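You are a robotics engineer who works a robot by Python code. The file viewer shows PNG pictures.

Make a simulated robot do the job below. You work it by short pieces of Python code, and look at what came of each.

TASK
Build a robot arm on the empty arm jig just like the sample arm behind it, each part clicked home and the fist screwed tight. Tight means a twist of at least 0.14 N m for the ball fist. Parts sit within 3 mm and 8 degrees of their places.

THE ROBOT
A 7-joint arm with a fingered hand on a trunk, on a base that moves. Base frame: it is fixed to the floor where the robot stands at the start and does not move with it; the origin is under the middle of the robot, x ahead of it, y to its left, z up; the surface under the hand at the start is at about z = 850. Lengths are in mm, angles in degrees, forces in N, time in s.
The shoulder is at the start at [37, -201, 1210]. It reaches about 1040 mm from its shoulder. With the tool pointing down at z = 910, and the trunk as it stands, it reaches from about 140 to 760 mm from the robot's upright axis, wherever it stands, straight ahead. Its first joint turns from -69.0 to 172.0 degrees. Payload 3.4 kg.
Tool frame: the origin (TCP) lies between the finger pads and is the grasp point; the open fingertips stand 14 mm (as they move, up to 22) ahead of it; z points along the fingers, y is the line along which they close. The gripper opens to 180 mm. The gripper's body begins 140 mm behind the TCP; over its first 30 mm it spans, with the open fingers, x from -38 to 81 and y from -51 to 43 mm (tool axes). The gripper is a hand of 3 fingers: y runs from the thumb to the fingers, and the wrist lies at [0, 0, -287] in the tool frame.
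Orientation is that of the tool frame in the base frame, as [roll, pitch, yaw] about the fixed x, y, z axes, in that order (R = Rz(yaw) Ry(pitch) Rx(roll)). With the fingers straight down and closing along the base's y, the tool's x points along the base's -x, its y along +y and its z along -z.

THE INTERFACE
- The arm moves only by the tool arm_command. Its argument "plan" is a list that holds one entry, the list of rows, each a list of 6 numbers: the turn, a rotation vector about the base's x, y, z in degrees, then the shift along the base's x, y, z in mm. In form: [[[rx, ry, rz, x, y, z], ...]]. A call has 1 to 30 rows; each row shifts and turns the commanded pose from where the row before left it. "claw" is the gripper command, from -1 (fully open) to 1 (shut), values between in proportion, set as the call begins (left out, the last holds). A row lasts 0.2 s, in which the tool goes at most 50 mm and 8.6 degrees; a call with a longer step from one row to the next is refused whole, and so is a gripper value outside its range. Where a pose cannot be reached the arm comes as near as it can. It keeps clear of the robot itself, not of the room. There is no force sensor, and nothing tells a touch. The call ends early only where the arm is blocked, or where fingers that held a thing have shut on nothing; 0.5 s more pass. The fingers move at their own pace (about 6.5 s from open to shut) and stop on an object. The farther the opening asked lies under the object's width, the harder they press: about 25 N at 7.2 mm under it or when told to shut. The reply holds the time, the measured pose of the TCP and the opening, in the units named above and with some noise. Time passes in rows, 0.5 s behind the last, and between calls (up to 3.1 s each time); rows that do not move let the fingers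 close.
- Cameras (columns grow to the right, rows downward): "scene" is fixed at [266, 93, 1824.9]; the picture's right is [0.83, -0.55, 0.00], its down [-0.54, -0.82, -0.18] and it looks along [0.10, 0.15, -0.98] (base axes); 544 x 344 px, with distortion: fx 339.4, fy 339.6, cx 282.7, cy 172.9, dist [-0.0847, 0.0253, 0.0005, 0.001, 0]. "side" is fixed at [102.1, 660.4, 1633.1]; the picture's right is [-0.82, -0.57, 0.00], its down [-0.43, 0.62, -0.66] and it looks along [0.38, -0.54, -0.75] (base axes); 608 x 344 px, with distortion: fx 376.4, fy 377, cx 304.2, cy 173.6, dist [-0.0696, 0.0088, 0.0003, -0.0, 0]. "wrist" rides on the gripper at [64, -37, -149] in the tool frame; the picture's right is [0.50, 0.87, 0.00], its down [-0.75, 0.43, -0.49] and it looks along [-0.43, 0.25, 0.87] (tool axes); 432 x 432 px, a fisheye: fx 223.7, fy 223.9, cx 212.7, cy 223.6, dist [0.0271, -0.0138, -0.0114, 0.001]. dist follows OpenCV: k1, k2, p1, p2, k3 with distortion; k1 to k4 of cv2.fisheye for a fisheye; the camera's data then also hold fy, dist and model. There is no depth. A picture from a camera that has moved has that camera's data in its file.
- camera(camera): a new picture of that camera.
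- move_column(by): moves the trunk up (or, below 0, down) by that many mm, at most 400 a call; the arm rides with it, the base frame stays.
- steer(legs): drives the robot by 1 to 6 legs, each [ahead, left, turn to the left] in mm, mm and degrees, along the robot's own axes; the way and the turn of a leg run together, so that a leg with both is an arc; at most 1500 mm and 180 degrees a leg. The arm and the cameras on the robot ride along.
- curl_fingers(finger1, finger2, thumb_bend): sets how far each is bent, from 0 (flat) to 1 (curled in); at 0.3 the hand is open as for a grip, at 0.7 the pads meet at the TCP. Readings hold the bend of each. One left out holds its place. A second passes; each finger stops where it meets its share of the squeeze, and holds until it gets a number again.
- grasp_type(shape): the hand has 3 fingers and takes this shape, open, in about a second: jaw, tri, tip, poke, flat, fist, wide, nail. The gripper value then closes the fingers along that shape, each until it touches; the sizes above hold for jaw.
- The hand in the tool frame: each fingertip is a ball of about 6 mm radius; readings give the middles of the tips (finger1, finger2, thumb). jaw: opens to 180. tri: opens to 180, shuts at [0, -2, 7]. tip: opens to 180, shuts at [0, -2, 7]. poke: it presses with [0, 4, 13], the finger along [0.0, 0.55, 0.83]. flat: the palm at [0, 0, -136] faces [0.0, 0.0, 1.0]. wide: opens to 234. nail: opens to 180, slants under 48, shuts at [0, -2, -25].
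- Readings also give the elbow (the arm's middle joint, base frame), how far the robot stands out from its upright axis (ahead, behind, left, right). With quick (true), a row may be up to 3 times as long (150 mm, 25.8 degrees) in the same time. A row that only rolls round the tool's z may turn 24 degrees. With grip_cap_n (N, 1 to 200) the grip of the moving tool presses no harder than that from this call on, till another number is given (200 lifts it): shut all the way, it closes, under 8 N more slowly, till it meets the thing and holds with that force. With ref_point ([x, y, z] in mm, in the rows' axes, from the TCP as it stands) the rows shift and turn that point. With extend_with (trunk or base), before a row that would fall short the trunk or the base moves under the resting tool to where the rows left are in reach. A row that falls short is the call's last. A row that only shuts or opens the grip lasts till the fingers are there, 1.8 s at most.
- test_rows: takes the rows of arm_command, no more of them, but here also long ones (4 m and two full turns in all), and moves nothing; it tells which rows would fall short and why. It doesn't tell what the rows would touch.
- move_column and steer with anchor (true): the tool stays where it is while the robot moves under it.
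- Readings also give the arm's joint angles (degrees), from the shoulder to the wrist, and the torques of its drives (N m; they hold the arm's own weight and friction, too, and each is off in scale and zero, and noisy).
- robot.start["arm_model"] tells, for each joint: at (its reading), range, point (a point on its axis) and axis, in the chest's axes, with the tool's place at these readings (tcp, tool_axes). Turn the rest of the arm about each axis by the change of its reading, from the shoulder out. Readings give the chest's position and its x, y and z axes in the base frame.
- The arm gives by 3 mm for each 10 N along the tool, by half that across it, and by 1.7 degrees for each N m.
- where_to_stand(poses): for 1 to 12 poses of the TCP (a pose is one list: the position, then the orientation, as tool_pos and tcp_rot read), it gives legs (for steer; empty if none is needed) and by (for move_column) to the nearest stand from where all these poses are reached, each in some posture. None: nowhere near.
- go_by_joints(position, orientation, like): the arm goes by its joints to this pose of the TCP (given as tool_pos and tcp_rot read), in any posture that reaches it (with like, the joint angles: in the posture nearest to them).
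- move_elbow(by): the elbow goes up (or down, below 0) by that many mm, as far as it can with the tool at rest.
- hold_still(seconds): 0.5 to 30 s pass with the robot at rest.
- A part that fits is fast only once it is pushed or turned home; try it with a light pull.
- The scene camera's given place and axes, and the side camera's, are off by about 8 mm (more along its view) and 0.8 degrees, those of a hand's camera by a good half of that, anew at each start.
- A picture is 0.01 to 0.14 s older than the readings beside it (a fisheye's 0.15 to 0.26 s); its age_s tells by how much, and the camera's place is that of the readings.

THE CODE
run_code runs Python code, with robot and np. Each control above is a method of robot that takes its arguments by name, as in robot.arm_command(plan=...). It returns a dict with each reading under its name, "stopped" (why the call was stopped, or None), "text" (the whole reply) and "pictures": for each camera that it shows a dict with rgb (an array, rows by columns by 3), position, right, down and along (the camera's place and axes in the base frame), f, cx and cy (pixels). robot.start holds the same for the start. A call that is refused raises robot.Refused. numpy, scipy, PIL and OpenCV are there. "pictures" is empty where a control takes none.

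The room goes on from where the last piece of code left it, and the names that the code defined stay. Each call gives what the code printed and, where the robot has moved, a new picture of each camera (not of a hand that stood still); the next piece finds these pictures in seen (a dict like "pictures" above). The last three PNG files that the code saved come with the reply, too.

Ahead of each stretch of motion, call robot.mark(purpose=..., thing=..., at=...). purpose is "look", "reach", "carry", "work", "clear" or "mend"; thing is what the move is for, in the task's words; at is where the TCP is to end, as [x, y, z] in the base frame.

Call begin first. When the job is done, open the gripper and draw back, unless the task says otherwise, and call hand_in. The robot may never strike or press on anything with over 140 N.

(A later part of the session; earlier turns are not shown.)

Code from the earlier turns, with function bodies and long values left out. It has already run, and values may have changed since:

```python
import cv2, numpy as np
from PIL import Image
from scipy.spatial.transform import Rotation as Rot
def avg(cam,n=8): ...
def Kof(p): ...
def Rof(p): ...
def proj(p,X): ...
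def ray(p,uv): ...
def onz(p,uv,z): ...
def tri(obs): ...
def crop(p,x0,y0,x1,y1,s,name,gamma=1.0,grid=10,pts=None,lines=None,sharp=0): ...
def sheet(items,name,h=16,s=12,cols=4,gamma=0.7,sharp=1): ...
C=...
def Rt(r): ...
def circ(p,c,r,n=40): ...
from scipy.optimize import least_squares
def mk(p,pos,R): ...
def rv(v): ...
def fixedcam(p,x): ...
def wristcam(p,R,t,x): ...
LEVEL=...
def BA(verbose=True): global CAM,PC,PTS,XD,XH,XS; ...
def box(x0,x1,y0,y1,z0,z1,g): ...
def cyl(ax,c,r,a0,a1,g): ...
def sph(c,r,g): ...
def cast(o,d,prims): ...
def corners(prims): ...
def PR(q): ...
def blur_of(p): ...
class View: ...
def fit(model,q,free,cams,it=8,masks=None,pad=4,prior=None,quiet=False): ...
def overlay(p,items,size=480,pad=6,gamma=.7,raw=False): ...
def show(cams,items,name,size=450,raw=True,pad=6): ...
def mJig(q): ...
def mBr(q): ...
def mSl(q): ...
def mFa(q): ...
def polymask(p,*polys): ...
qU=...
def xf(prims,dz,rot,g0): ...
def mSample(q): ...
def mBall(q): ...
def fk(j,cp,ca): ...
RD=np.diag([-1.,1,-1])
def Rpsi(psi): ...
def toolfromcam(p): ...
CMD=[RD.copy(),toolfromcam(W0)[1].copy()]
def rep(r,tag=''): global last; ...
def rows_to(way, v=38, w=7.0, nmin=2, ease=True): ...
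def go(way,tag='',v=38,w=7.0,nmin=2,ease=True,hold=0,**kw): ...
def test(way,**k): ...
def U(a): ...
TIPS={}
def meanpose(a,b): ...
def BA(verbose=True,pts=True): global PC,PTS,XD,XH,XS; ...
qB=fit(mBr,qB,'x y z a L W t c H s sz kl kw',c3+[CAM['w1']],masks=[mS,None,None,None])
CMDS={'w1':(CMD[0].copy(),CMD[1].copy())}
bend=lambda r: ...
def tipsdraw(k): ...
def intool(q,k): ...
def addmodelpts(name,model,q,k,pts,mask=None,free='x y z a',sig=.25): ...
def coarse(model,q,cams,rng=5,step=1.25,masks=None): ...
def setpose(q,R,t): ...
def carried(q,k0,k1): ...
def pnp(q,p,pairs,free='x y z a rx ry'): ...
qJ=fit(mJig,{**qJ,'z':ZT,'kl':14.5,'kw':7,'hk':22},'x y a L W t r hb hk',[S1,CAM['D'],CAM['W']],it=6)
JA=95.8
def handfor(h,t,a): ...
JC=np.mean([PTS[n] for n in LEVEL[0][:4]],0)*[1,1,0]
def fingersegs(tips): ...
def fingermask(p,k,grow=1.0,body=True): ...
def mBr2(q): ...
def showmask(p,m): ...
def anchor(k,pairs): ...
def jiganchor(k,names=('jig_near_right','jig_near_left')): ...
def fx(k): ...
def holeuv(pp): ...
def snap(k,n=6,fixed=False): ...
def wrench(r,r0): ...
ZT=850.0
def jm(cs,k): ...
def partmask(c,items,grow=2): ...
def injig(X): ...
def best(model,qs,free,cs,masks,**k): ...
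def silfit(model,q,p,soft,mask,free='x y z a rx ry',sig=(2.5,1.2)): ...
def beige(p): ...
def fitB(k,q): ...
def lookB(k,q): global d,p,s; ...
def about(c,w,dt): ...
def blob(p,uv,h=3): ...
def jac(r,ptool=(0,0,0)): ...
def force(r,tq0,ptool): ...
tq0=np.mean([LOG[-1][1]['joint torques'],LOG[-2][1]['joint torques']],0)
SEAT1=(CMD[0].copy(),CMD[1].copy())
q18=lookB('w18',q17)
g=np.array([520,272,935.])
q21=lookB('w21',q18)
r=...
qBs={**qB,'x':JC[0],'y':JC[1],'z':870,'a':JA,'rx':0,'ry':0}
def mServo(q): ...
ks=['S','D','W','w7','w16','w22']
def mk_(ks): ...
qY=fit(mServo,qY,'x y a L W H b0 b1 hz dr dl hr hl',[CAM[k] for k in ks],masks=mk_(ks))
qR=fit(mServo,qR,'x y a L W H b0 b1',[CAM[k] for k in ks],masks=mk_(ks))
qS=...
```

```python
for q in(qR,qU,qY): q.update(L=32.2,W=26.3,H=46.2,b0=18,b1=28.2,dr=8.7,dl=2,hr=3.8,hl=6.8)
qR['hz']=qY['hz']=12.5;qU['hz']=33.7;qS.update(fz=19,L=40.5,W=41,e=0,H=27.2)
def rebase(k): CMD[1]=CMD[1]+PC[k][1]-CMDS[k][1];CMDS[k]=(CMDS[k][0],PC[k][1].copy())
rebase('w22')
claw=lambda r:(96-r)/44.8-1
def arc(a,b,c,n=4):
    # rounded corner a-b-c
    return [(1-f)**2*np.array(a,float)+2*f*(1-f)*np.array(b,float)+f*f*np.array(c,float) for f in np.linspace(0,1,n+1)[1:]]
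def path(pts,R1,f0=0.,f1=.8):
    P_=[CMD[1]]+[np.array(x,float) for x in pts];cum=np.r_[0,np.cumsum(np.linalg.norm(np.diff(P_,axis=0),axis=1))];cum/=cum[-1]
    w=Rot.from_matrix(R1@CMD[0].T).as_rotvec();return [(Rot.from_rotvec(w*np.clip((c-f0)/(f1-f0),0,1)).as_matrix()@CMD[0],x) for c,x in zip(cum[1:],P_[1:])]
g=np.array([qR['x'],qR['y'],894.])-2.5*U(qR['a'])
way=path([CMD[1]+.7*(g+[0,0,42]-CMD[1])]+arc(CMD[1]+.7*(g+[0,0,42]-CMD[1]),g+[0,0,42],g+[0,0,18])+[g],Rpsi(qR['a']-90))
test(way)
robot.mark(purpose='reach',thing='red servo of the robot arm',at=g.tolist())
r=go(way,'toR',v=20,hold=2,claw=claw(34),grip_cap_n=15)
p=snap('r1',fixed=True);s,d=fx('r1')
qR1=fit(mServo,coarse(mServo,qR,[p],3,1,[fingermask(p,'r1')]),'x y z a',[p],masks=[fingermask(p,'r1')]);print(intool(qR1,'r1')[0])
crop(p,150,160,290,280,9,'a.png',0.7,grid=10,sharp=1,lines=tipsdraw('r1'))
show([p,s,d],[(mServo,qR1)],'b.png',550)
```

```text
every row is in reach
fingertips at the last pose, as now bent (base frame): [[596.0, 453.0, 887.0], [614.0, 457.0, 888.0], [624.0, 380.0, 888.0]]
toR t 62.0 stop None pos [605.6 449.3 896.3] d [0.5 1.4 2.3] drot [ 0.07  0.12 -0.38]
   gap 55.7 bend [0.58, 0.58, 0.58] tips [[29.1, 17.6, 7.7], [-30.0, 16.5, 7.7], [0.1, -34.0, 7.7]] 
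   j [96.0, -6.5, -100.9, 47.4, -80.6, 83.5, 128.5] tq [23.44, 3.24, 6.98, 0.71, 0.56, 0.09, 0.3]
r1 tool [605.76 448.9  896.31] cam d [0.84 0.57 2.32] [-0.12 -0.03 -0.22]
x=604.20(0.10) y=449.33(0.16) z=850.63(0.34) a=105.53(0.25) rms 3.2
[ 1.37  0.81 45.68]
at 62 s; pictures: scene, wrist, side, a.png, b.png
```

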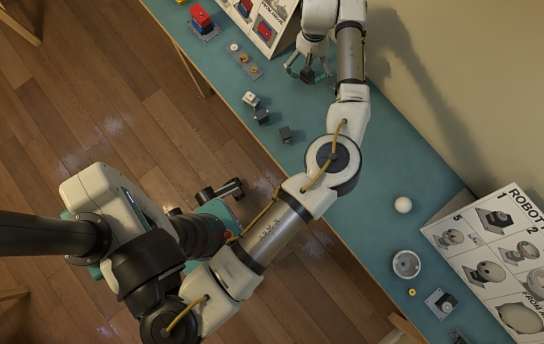

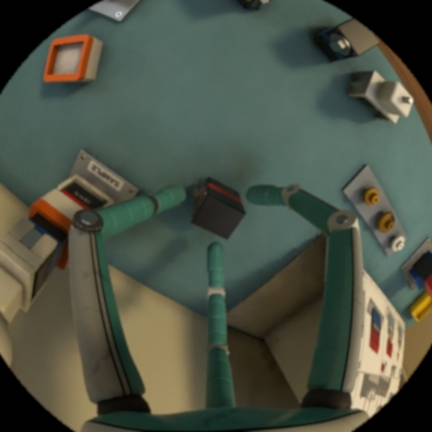

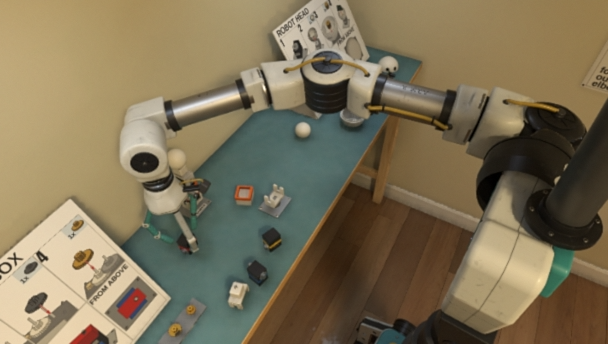

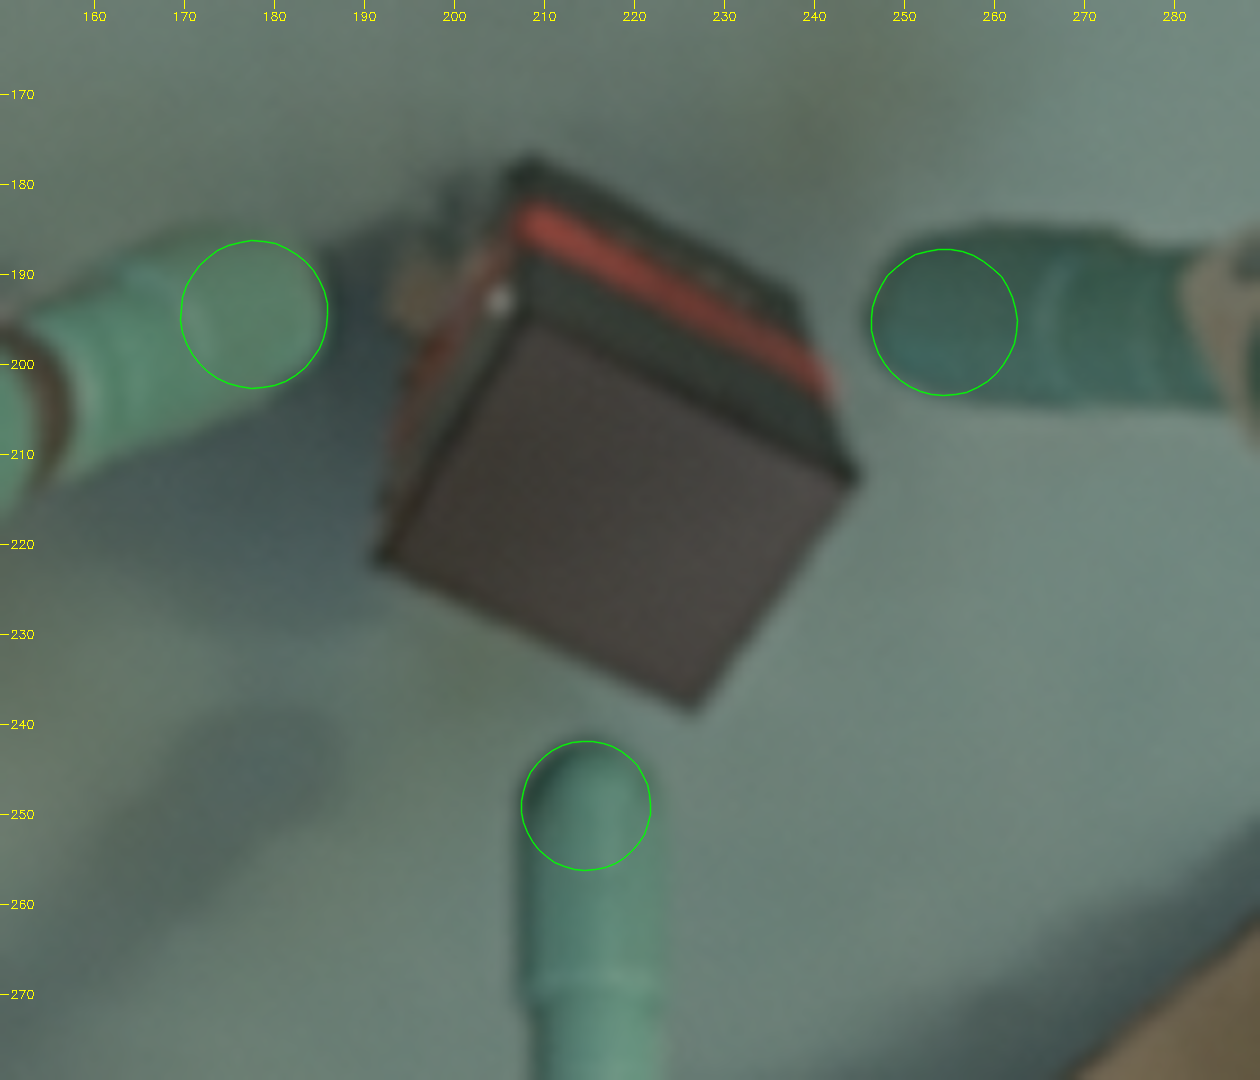

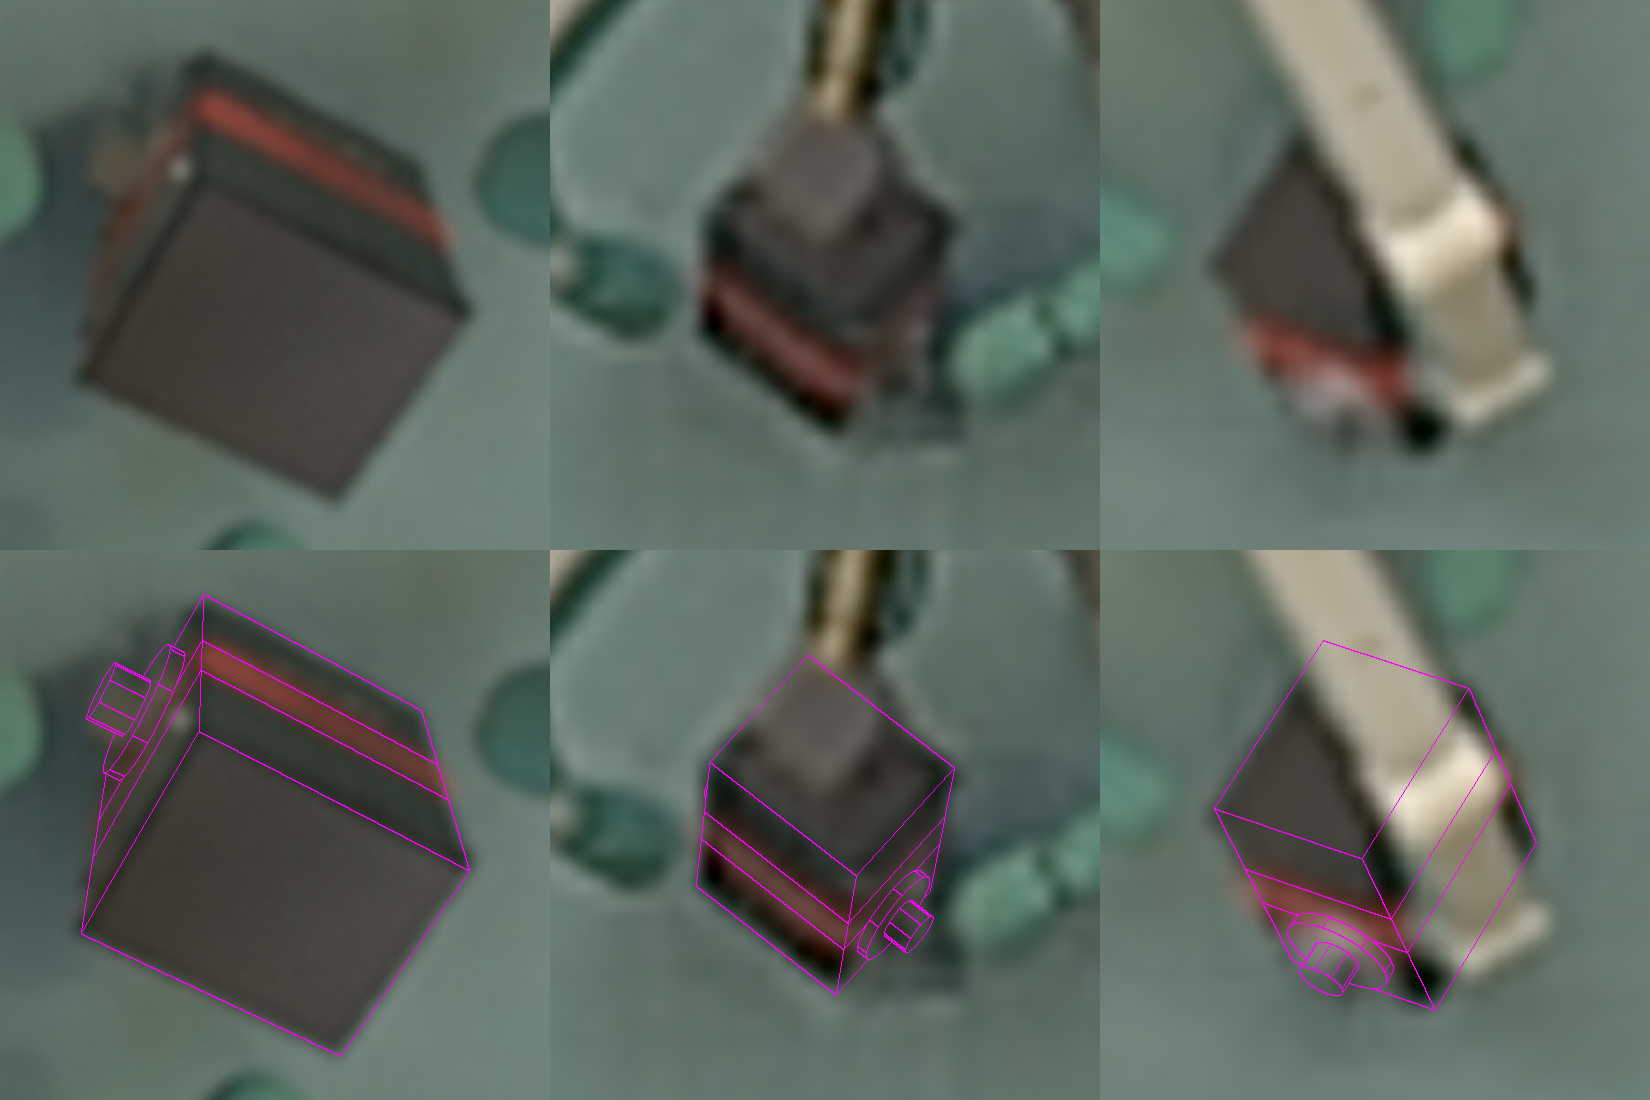

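```python
qRref=fit(mServo,{**qR1,'rx':0,'ry':0},'x y z a rx ry',[p],masks=[fingermask(p,'r1')],prior=dict(rx=10,ry=10))
g=CMD[1]+CMD[0]@np.array([1.2,-1.7,3.0])
robot.mark(purpose='reach',thing='red servo of the robot arm',at=g.tolist())
r=go([(rv([0,0,.8])@CMD[0],g)],'gripR',v=2,ease=False,hold=6,claw=1)
p=snap('r2',fixed=True);s,d=fx('r2')
qR2=fit(mServo,coarse(mServo,{**qR1,'rx':0,'ry':0},[p],3,1,[fingermask(p,'r2')]),'x y z a rx ry',[p],masks=[fingermask(p,'r2')],prior=dict(rx=10,ry=10));print(intool(qR2,'r2')[0])
crop(p,150,160,290,280,9,'a.png',0.7,grid=10,sharp=1,lines=tipsdraw('r2'))
show([p,s,d],[(mServo,qR2)],'b.png',550)
```

```text
x=604.20(0.15) y=449.33(0.22) z=850.63(0.35) a=105.53(0.28) rx=0.00(0.37) ry=0.00(0.28) rms 3.2
gripR t 63.8 stop None pos [605.4 447.4 891.6] d [1.  1.4 0.6] drot [ 0.07  0.12 -0.28]
   gap 29.9 bend [0.63, 0.65, 0.64] tips [[19.6, 11.7, 7.2], [-15.7, 8.9, 6.9], [-0.8, -17.5, 5.7]] 
   j [95.7, -6.1, -101.0, 48.0, -80.8, 83.1, 127.8] tq [24.3, 2.15, 7.34, 0.29, 0.7, 0.18, 0.24]
r2 tool [605.54 447.79 891.62] cam d [1.33 2.2  0.64] [ 0.06  0.13 -0.22]
x=604.03(0.20) y=448.96(0.26) z=846.79(0.38) a=105.56(0.39) rx=-4.35(0.41) ry=-0.63(0.36) rms 3.6
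[ 1.06  1.45 44.84]
at 64 s; pictures: scene, wrist, side, a.png, b.png
```

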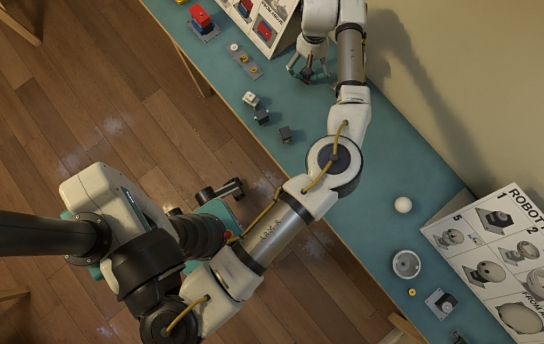

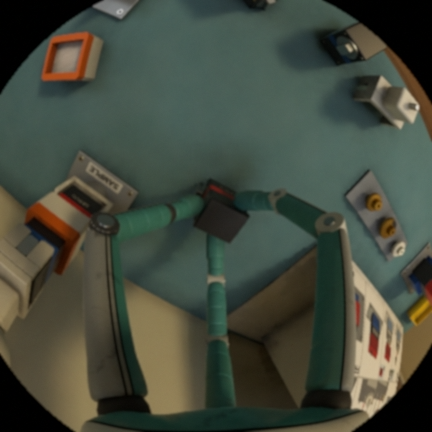

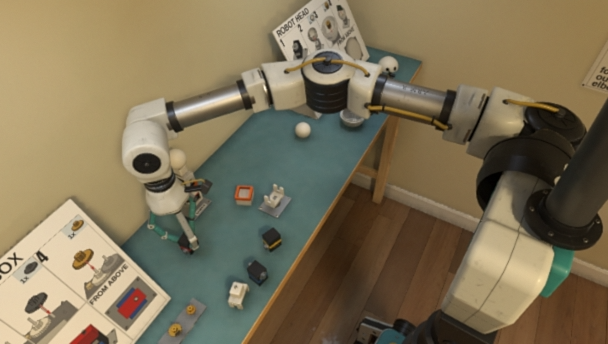

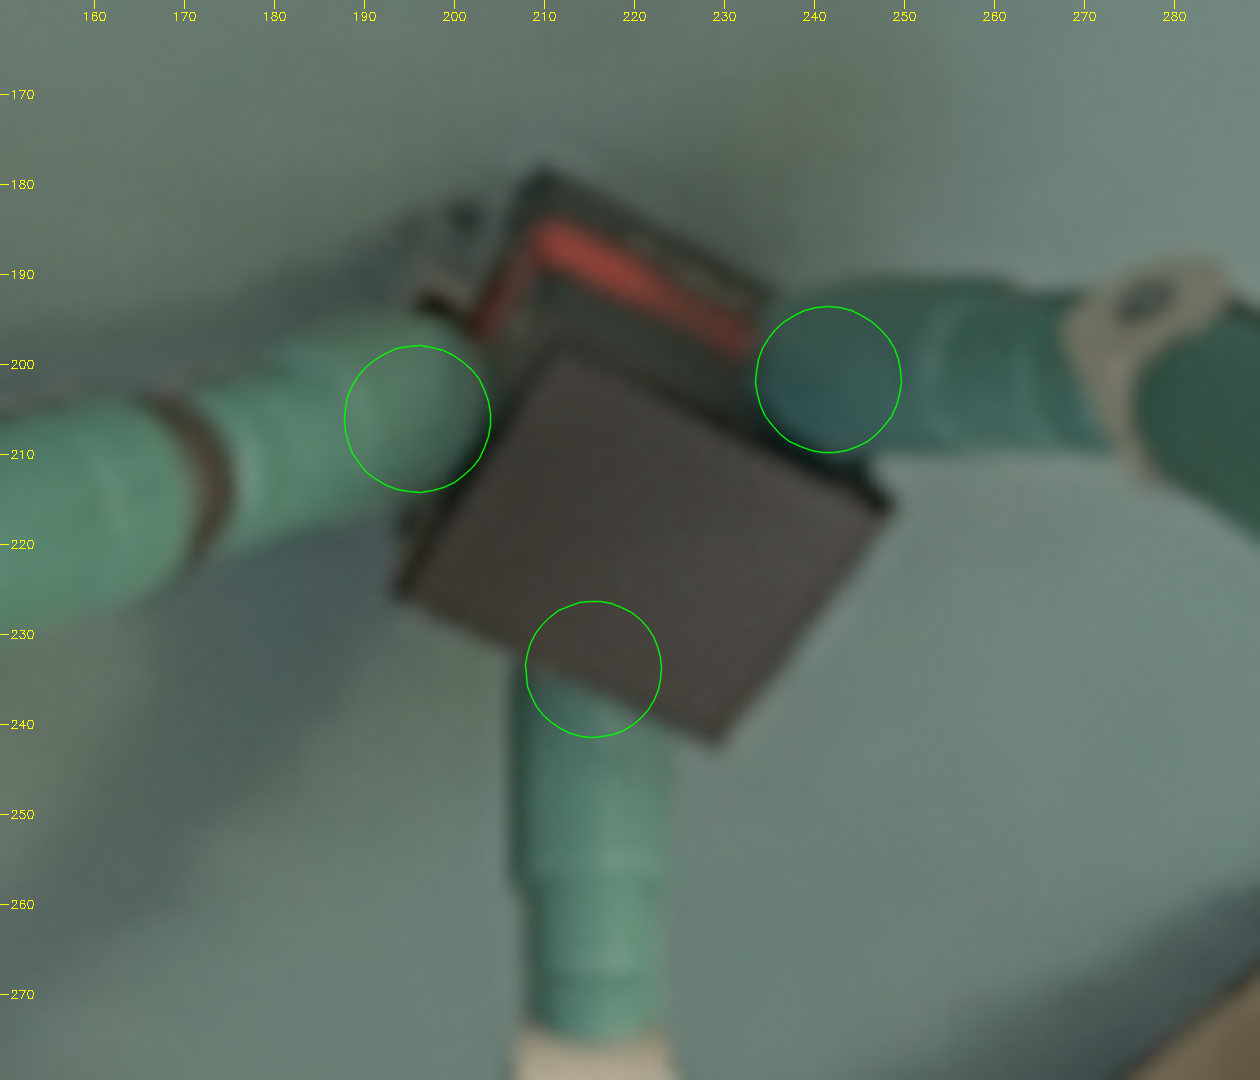

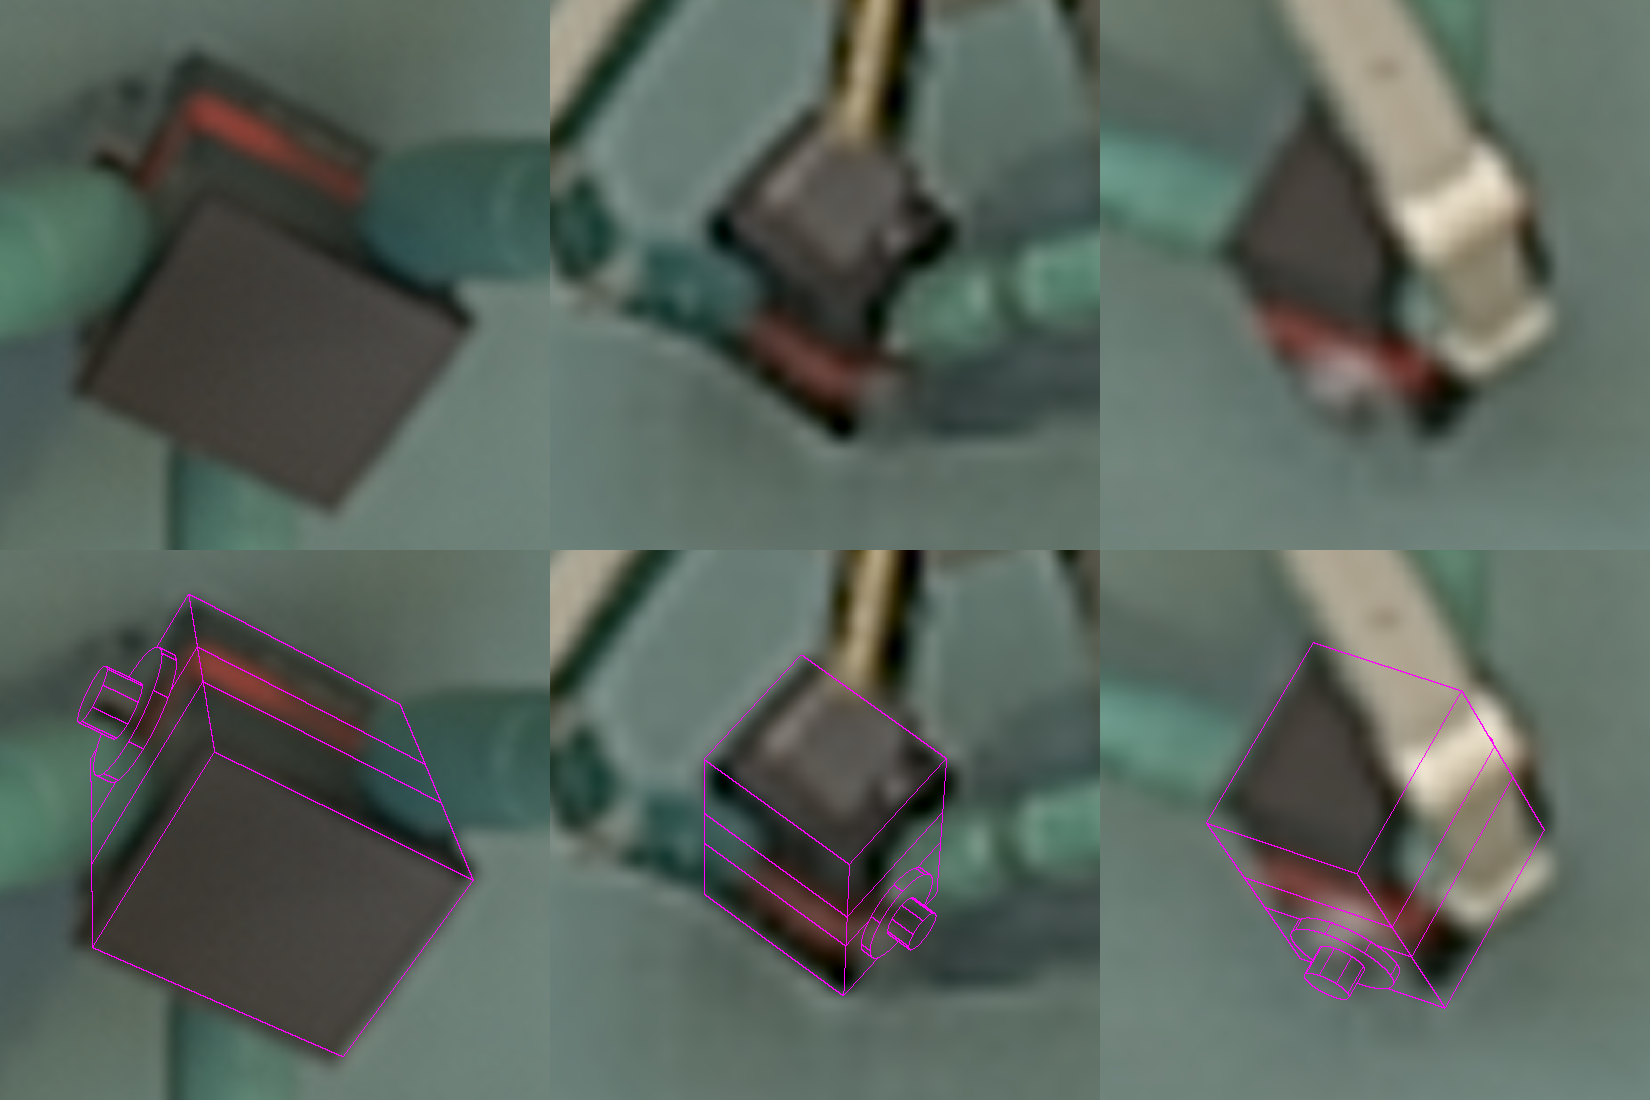

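```python
from scipy.ndimage import map_coordinates
def fingerprims(k,body=False):
    o=[];segs=fingersegs(TIPS[k])
    if body: segs=segs+[(np.array([0,0,-160.]),np.array([0,0,-290.]),48),(np.array([72,-46,-160.]),np.array([72,-46,-161.]),19),(np.array([72,-46,-165.]),np.array([0,0,-165.]),7)]
    for a,b,r in segs:
        n=max(2,int(np.linalg.norm(b-a)/(r*.7))+1);o+=[sph(a+f*(b-a),r+.3,0) for f in np.linspace(0,1,n)]
    return o
def depth_other(c,k,d,others):
    T=np.full(len(d),1e9)
    if k is not None:
        R,t=PC[k];T=cast(R.T@(c['position']-t),d@R,fingerprims(k,c['model']!='fisheye'))[1];T[T<0]=1e9
    for m_,q_ in others:
        R,t=PR(q_);T=np.minimum(T,cast(R.T@(c['position']-t),d@R,m_(q_))[1])
    return T
def edgepts(prims,step):
    X=[];D=[]
    for pr in prims:
        if pr[0]!='b':continue
        lo,hi=pr[1],pr[2]
        for ax in range(3):
            o=[k for k in range(3) if k!=ax];L=hi[ax]-lo[ax];n=int(L/step)
            if n<1:continue
            for a in(lo,hi):
                for b in(lo,hi):
                    for f in (np.arange(n)+.5)/n:
                        x=np.zeros(3);x[ax]=lo[ax]+f*L;x[o[0]]=a[o[0]];x[o[1]]=b[o[1]];X.append(x);D.append(np.eye(3)[ax])
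    X=np.array(X);D=np.array(D);_,i=np.unique(X.round(2),axis=0,return_index=True);return X[i],D[i]
def ycc(c):
    if 'ycc' not in c or c.get('ycc_id')!=id(c['rgb']):
        a=c['rgb'].astype(float);Y=a@[.299,.587,.114];c['ycc']=[Y,.5*(a[...,0]-Y),.4*(a[...,2]-Y)];c['ycc_id']=id(c['rgb'])
    return c['ycc']
def measure(model,q,c,k,others,w,sel=None,gmin=1.2):
    R,t=PR(q);prims=model(q);fish=c['model']=='fisheye';X,D=edgepts(prims,1.2 if fish else 2.5)
    if sel is not None: kp=sel(X,D);X=X[kp];D=D[kp]
    Xw=X@R.T+t;uv=proj(c,Xw);tg=proj(c,Xw+.1*D@R.T)-uv;ln=np.linalg.norm(tg,axis=1);tg/=ln[:,None];nm=tg[:,::-1]*[1,-1]
    o=R.T@(c['position']-t);dist=np.linalg.norm(X-o,axis=1);ok=cast(o,(X-o)/dist[:,None],prims)[1]>dist-.4
    H,W=c['rgb'].shape[:2];ok&=(uv[:,0]>6)&(uv[:,0]<W-7)&(uv[:,1]>6)&(uv[:,1]<H-7)
    X,uv,tg,nm,dist,ln=[a[ok] for a in(X,uv,tg,nm,dist,ln)]
    if not len(X): return None
    far=2.4 if fish else 1.3;ids={};ok=np.ones(len(X),bool)
    for sft in(-far,-.15,.15,far):
        for ts in((0,) if abs(sft)<1 else (-.5*far,.5*far)):
            d_=ray(c,uv+sft*nm+ts*tg);i,T=cast(o,d_@R,prims);To=depth_other(c,k,d_,others);ok&=To>np.minimum(T,dist+4);ids[sft,ts]=i
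    ok&=ids[-.15,0]!=ids[.15,0]
    for sg in(-1,1):
        for ts in(-.5*far,.5*far): ok&=ids[sg*far,ts]==ids[sg*.15,0]
    X,uv,tg,nm,ln=[a[ok] for a in(X,uv,tg,nm,ln)]
    if not len(X): return None
    s_=np.arange(-w-.6,w+.61,.1);P_=uv[:,None,None]+s_[None,:,None,None]*nm[:,None,None]+(np.array([-1.2,0,1.2])*(1 if fish else .5))[None,None,:,None]*tg[:,None,None]
    G=0
    for ch in ycc(c):
        pr=map_coordinates(ch,[P_[...,1],P_[...,0]],order=3).mean(2);G=G+(pr[:,10:]-pr[:,:-10])**2
    G=np.sqrt(G);s_=s_[5:-5];pk=(G[:,1:-1]>=G[:,:-2])&(G[:,1:-1]>=G[:,2:]);sc=G[:,1:-1]*pk*np.exp(-.5*(s_[1:-1]/(w*.9))**2);i=sc.argmax(1);g=G[np.arange(len(i)),i+1];ok=(sc.max(1)>0)&(g>gmin)
    wt=np.minimum(1,g/6)*np.minimum(1,ln*10*(1.2 if fish else 2.5))**.5
    return X[ok],(uv+s_[i+1][:,None]*nm)[ok],nm[ok],wt[ok]
def efit(model,q,free,views,others=(),prior=None,ws=(4,3,2,1.5,1.2),quiet=False,sel=None,q0=None):
    global EM
    q={'rx':0,'ry':0,**q};q0=dict(q0 or q);free=free.split();pw=np.array([1/(prior or {}).get(f,20 if f in('x','y','z','a','rx','ry') else 2) for f in free])
    for w in ws:
        EM=[(c,measure(model,q,c,k,others,w if c['model']=='fisheye' else max(.8,w/3),sel)) for c,k in views];EM=[e for e in EM if e[1] is not None and len(e[1][0])]
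        def F(x):
            R,t=PR({**q,**dict(zip(free,x))})
            return np.r_[np.concatenate([((proj(c,X@R.T+t)-uv)*nm).sum(1)*wt/.3 for c,(X,uv,nm,wt) in EM]),(x-[q0[f] for f in free])*pw]
        s_=least_squares(F,[q[f] for f in free],loss='cauchy',f_scale=w*.9);q={**q,**dict(zip(free,s_.x))}
    sd=np.sqrt(np.diag(np.linalg.inv(s_.jac.T@s_.jac)))
    if not quiet: print('E',' '.join(f'{f}={q[f]:.2f}({e:.2f})' for f,e in zip(free,sd)),'n',[len(m[0]) for c,m in EM],'mad %.2f'%(.3*np.median(np.abs(s_.fun))))
    return q
def eshow(items,name,size=600,pad=6):
    ims=[]
    for c,(X,uv,nm,wt) in EM:
        im=overlay(c,items,size,pad,raw=True).copy();u=np.vstack([proj(c,corners(m(q))@PR(q)[0].T+PR(q)[1]) for m,q in items]);cc=(u.min(0)+u.max(0))/2;h=(u.max(0)-u.min(0)).max()/2+pad
        for a,w in zip(uv,wt): cv2.circle(im,tuple(np.round((a-cc+h)/(2*h)*(size-1)+[0,size]).astype(int).tolist()),2,(0,255,0) if w>.6 else(255,255,0),-1)
        ims.append(im)
    Image.fromarray(np.hstack(ims)).save(name)
def V3(k): s,d=fx(k);return [(CAM[k],k),(s,k),(d,k)]
e1=efit(mServo,qR1,'x y z a rx ry',[(CAM['r1'],'r1')]);print(intool(e1,'r1')[0])
e2=efit(mServo,qR1,'x y z a rx ry',[(CAM['r2'],'r2')]);print(intool(e2,'r2')[0]);eshow([(mServo,e2)],'a.png')
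for k in('w18','w20','w21','w22'): e=efit(mBr,qBs,'x y z a rx ry',[(CAM[k],k)],ws=(2,1.5,1.2))
eshow([(mBr,e)],'b.png')
```

```text
E x=603.87(0.09) y=448.24(0.24) z=853.60(0.33) a=105.42(0.23) rx=0.70(0.26) ry=-0.86(0.18) n [179] mad 0.10
[ 1.96 -0.15 42.71]
E x=602.38(0.14) y=448.25(0.29) z=853.66(0.36) a=105.17(0.29) rx=-0.20(0.47) ry=-0.55(0.18) n [140] mad 0.16
[ 2.86  1.21 37.97]
E x=514.71(0.21) y=232.17(0.22) z=869.50(0.47) a=94.85(0.17) rx=1.13(0.41) ry=0.21(0.28) n [170] mad 0.17
E x=515.21(0.14) y=230.26(0.12) z=870.05(0.31) a=95.10(0.16) rx=-0.11(0.28) ry=-0.70(0.34) n [188] mad 0.11
E x=514.58(0.13) y=232.42(0.13) z=869.45(0.28) a=94.91(0.16) rx=0.79(0.29) ry=-0.83(0.34) n [217] mad 0.13
E x=515.59(0.16) y=231.06(0.16) z=868.30(0.45) a=95.01(0.27) rx=-0.07(0.39) ry=-0.97(0.46) n [161] mad 0.14
at 64 s; pictures: a.png, b.png
```

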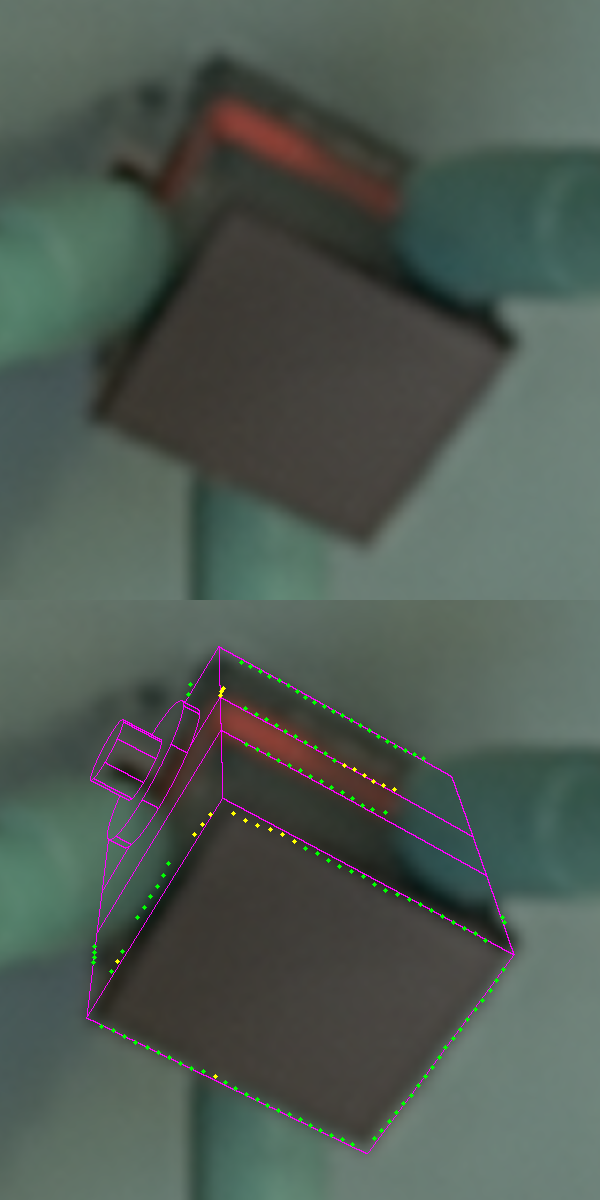

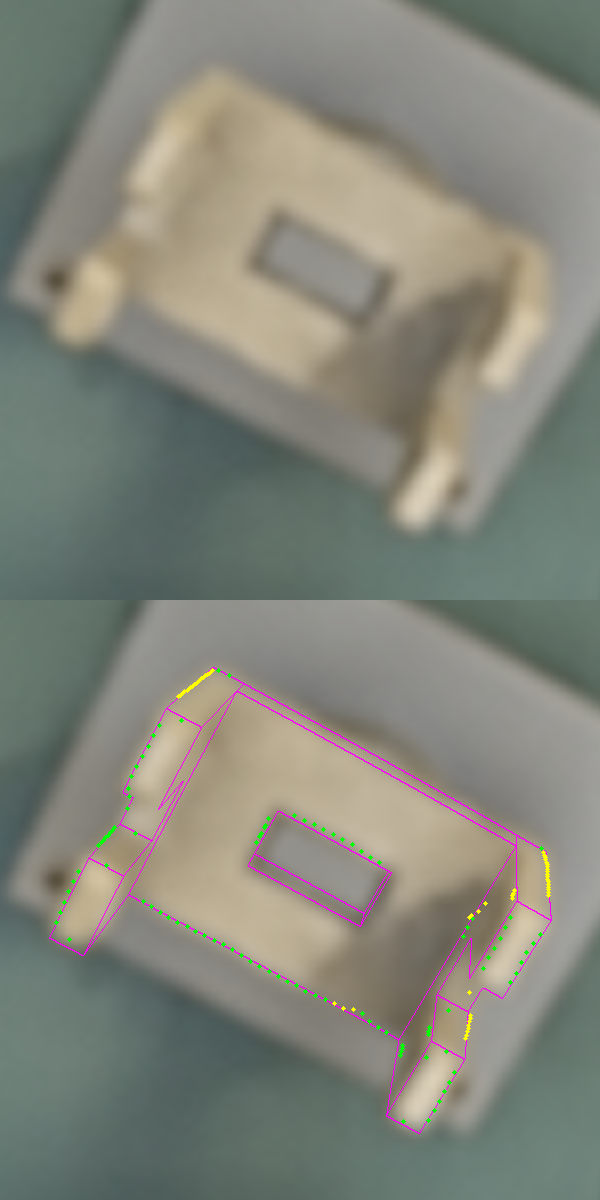

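```python
qR=efit(mServo,{**qR1,'z':ZT,'rx':0,'ry':0},'x y a L W b0 b1',[(CAM['r1'],'r1')],ws=(2,1.5,1.2))
efit(mServo,qR,'x y z a rx ry',[(CAM['r1'],'r1')],ws=(2,1.5,1.2))
efit(mServo,qY,'x y a L W H b0 b1',[(CAM[k],k) for k in('w7','w16','w22')]+[(CAM[k],None) for k in 'SDW'],ws=(2,1.5,1.2))
e2=efit(mServo,qR,'x y z a rx ry',[(CAM['r2'],'r2')]);hR=intool(e2,'r2');print(hR[0])
rebase('r2')
Rg,g=handfor(hR,JC+[0,0,907],JA);print(g,np.degrees(Rot.from_matrix(Rg@RD.T).as_rotvec()))
c0=CMD[1].copy();top0=np.r_[c0[:2],g[2]+12];top1=np.r_[g[:2],g[2]+12]
pts=[c0+[0,0,12]]+arc(c0+[0,0,12],top0,top0+.35*(top1-top0))+[top0+.8*(top1-top0)]+arc(top0+.8*(top1-top0),top1,g,3)
robot.mark(purpose='carry',thing='red servo of the robot arm',at=g.tolist())
r=go(path(pts,Rg,.1,.8),'carryR',v=24,hold=2)
snap('r3',fixed=True);p=jiganchor('r3')
e3=efit(mServo,carried(e2,'r2','r3'),'x y z a rx ry',[(p,'r3')]);print(intool(e3,'r3')[0])
e3b=efit(mServo,e3,'x y z a rx ry',V3('r3'),ws=(2,1.5,1.2));eshow([(mServo,e3b),(mBr,qBs)],'b.png')
crop(p,150,130,290,260,9,'a.png',0.7,grid=10,sharp=1)
```

```text
E x=604.51(0.05) y=449.69(0.06) a=105.20(0.28) L=32.20(2.00) W=26.30(2.00) b0=18.00(2.00) b1=28.20(2.00) n [176] mad 0.22
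E x=603.87(0.09) y=448.26(0.24) z=853.60(0.33) a=105.41(0.23) rx=0.72(0.26) ry=-0.86(0.18) n [179] mad 0.10
E x=444.72(0.05) y=329.52(0.04) a=75.46(0.23) L=32.20(2.00) W=26.30(2.00) H=46.20(2.00) b0=18.00(2.00) b1=28.20(2.00) n [109, 108, 108, 31, 83, 62] mad 0.23
E x=602.40(0.14) y=448.20(0.28) z=853.61(0.37) a=105.11(0.29) rx=-0.31(0.46) ry=-0.57(0.18) n [139] mad 0.15
[ 2.84  1.16 38.02]
[518.48 230.02 944.98] [0.52 0.6  6.02]
carryR t 67.2 stop None pos [518.4 229.7 945. ] d [-0.1 -0.3  0. ] drot [ 0.34  0.16 -0.02]
   gap 29.0 bend [0.63, 0.65, 0.64] tips [[19.5, 11.8, 7.3], [-15.7, 8.9, 6.9], [0.6, -17.1, 6.2]] 
   j [104.0, 30.8, -100.8, 93.7, -80.4, 84.0, 145.3] tq [20.6, 1.3, 9.5, 0.5, 0.71, 0.24, 0.31]
r3 tool [518.24 229.95 945.42] cam d [-0.39  0.18  0.86] [ 0.21  0.26 -0.02]
anchor [ 0.14  0.41 -0.    0.02 -0.   -0.04] res [ 0.12 -0.13 -0.11  0.15] tool [518.38 230.36 945.42] vs cmd [-0.09  0.34  0.44]
E x=514.89(0.14) y=233.87(0.43) z=907.36(0.38) a=96.26(0.30) rx=2.69(0.60) ry=0.23(0.18) n [132] mad 0.17
[ 2.61  3.28 38.14]
E x=515.08(0.16) y=233.74(0.53) z=906.47(0.37) a=96.05(0.36) rx=1.88(0.80) ry=0.43(0.19) n [129, 15, 32] mad 0.17
at 67 s; pictures: scene, wrist, side, b.png, a.png
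```

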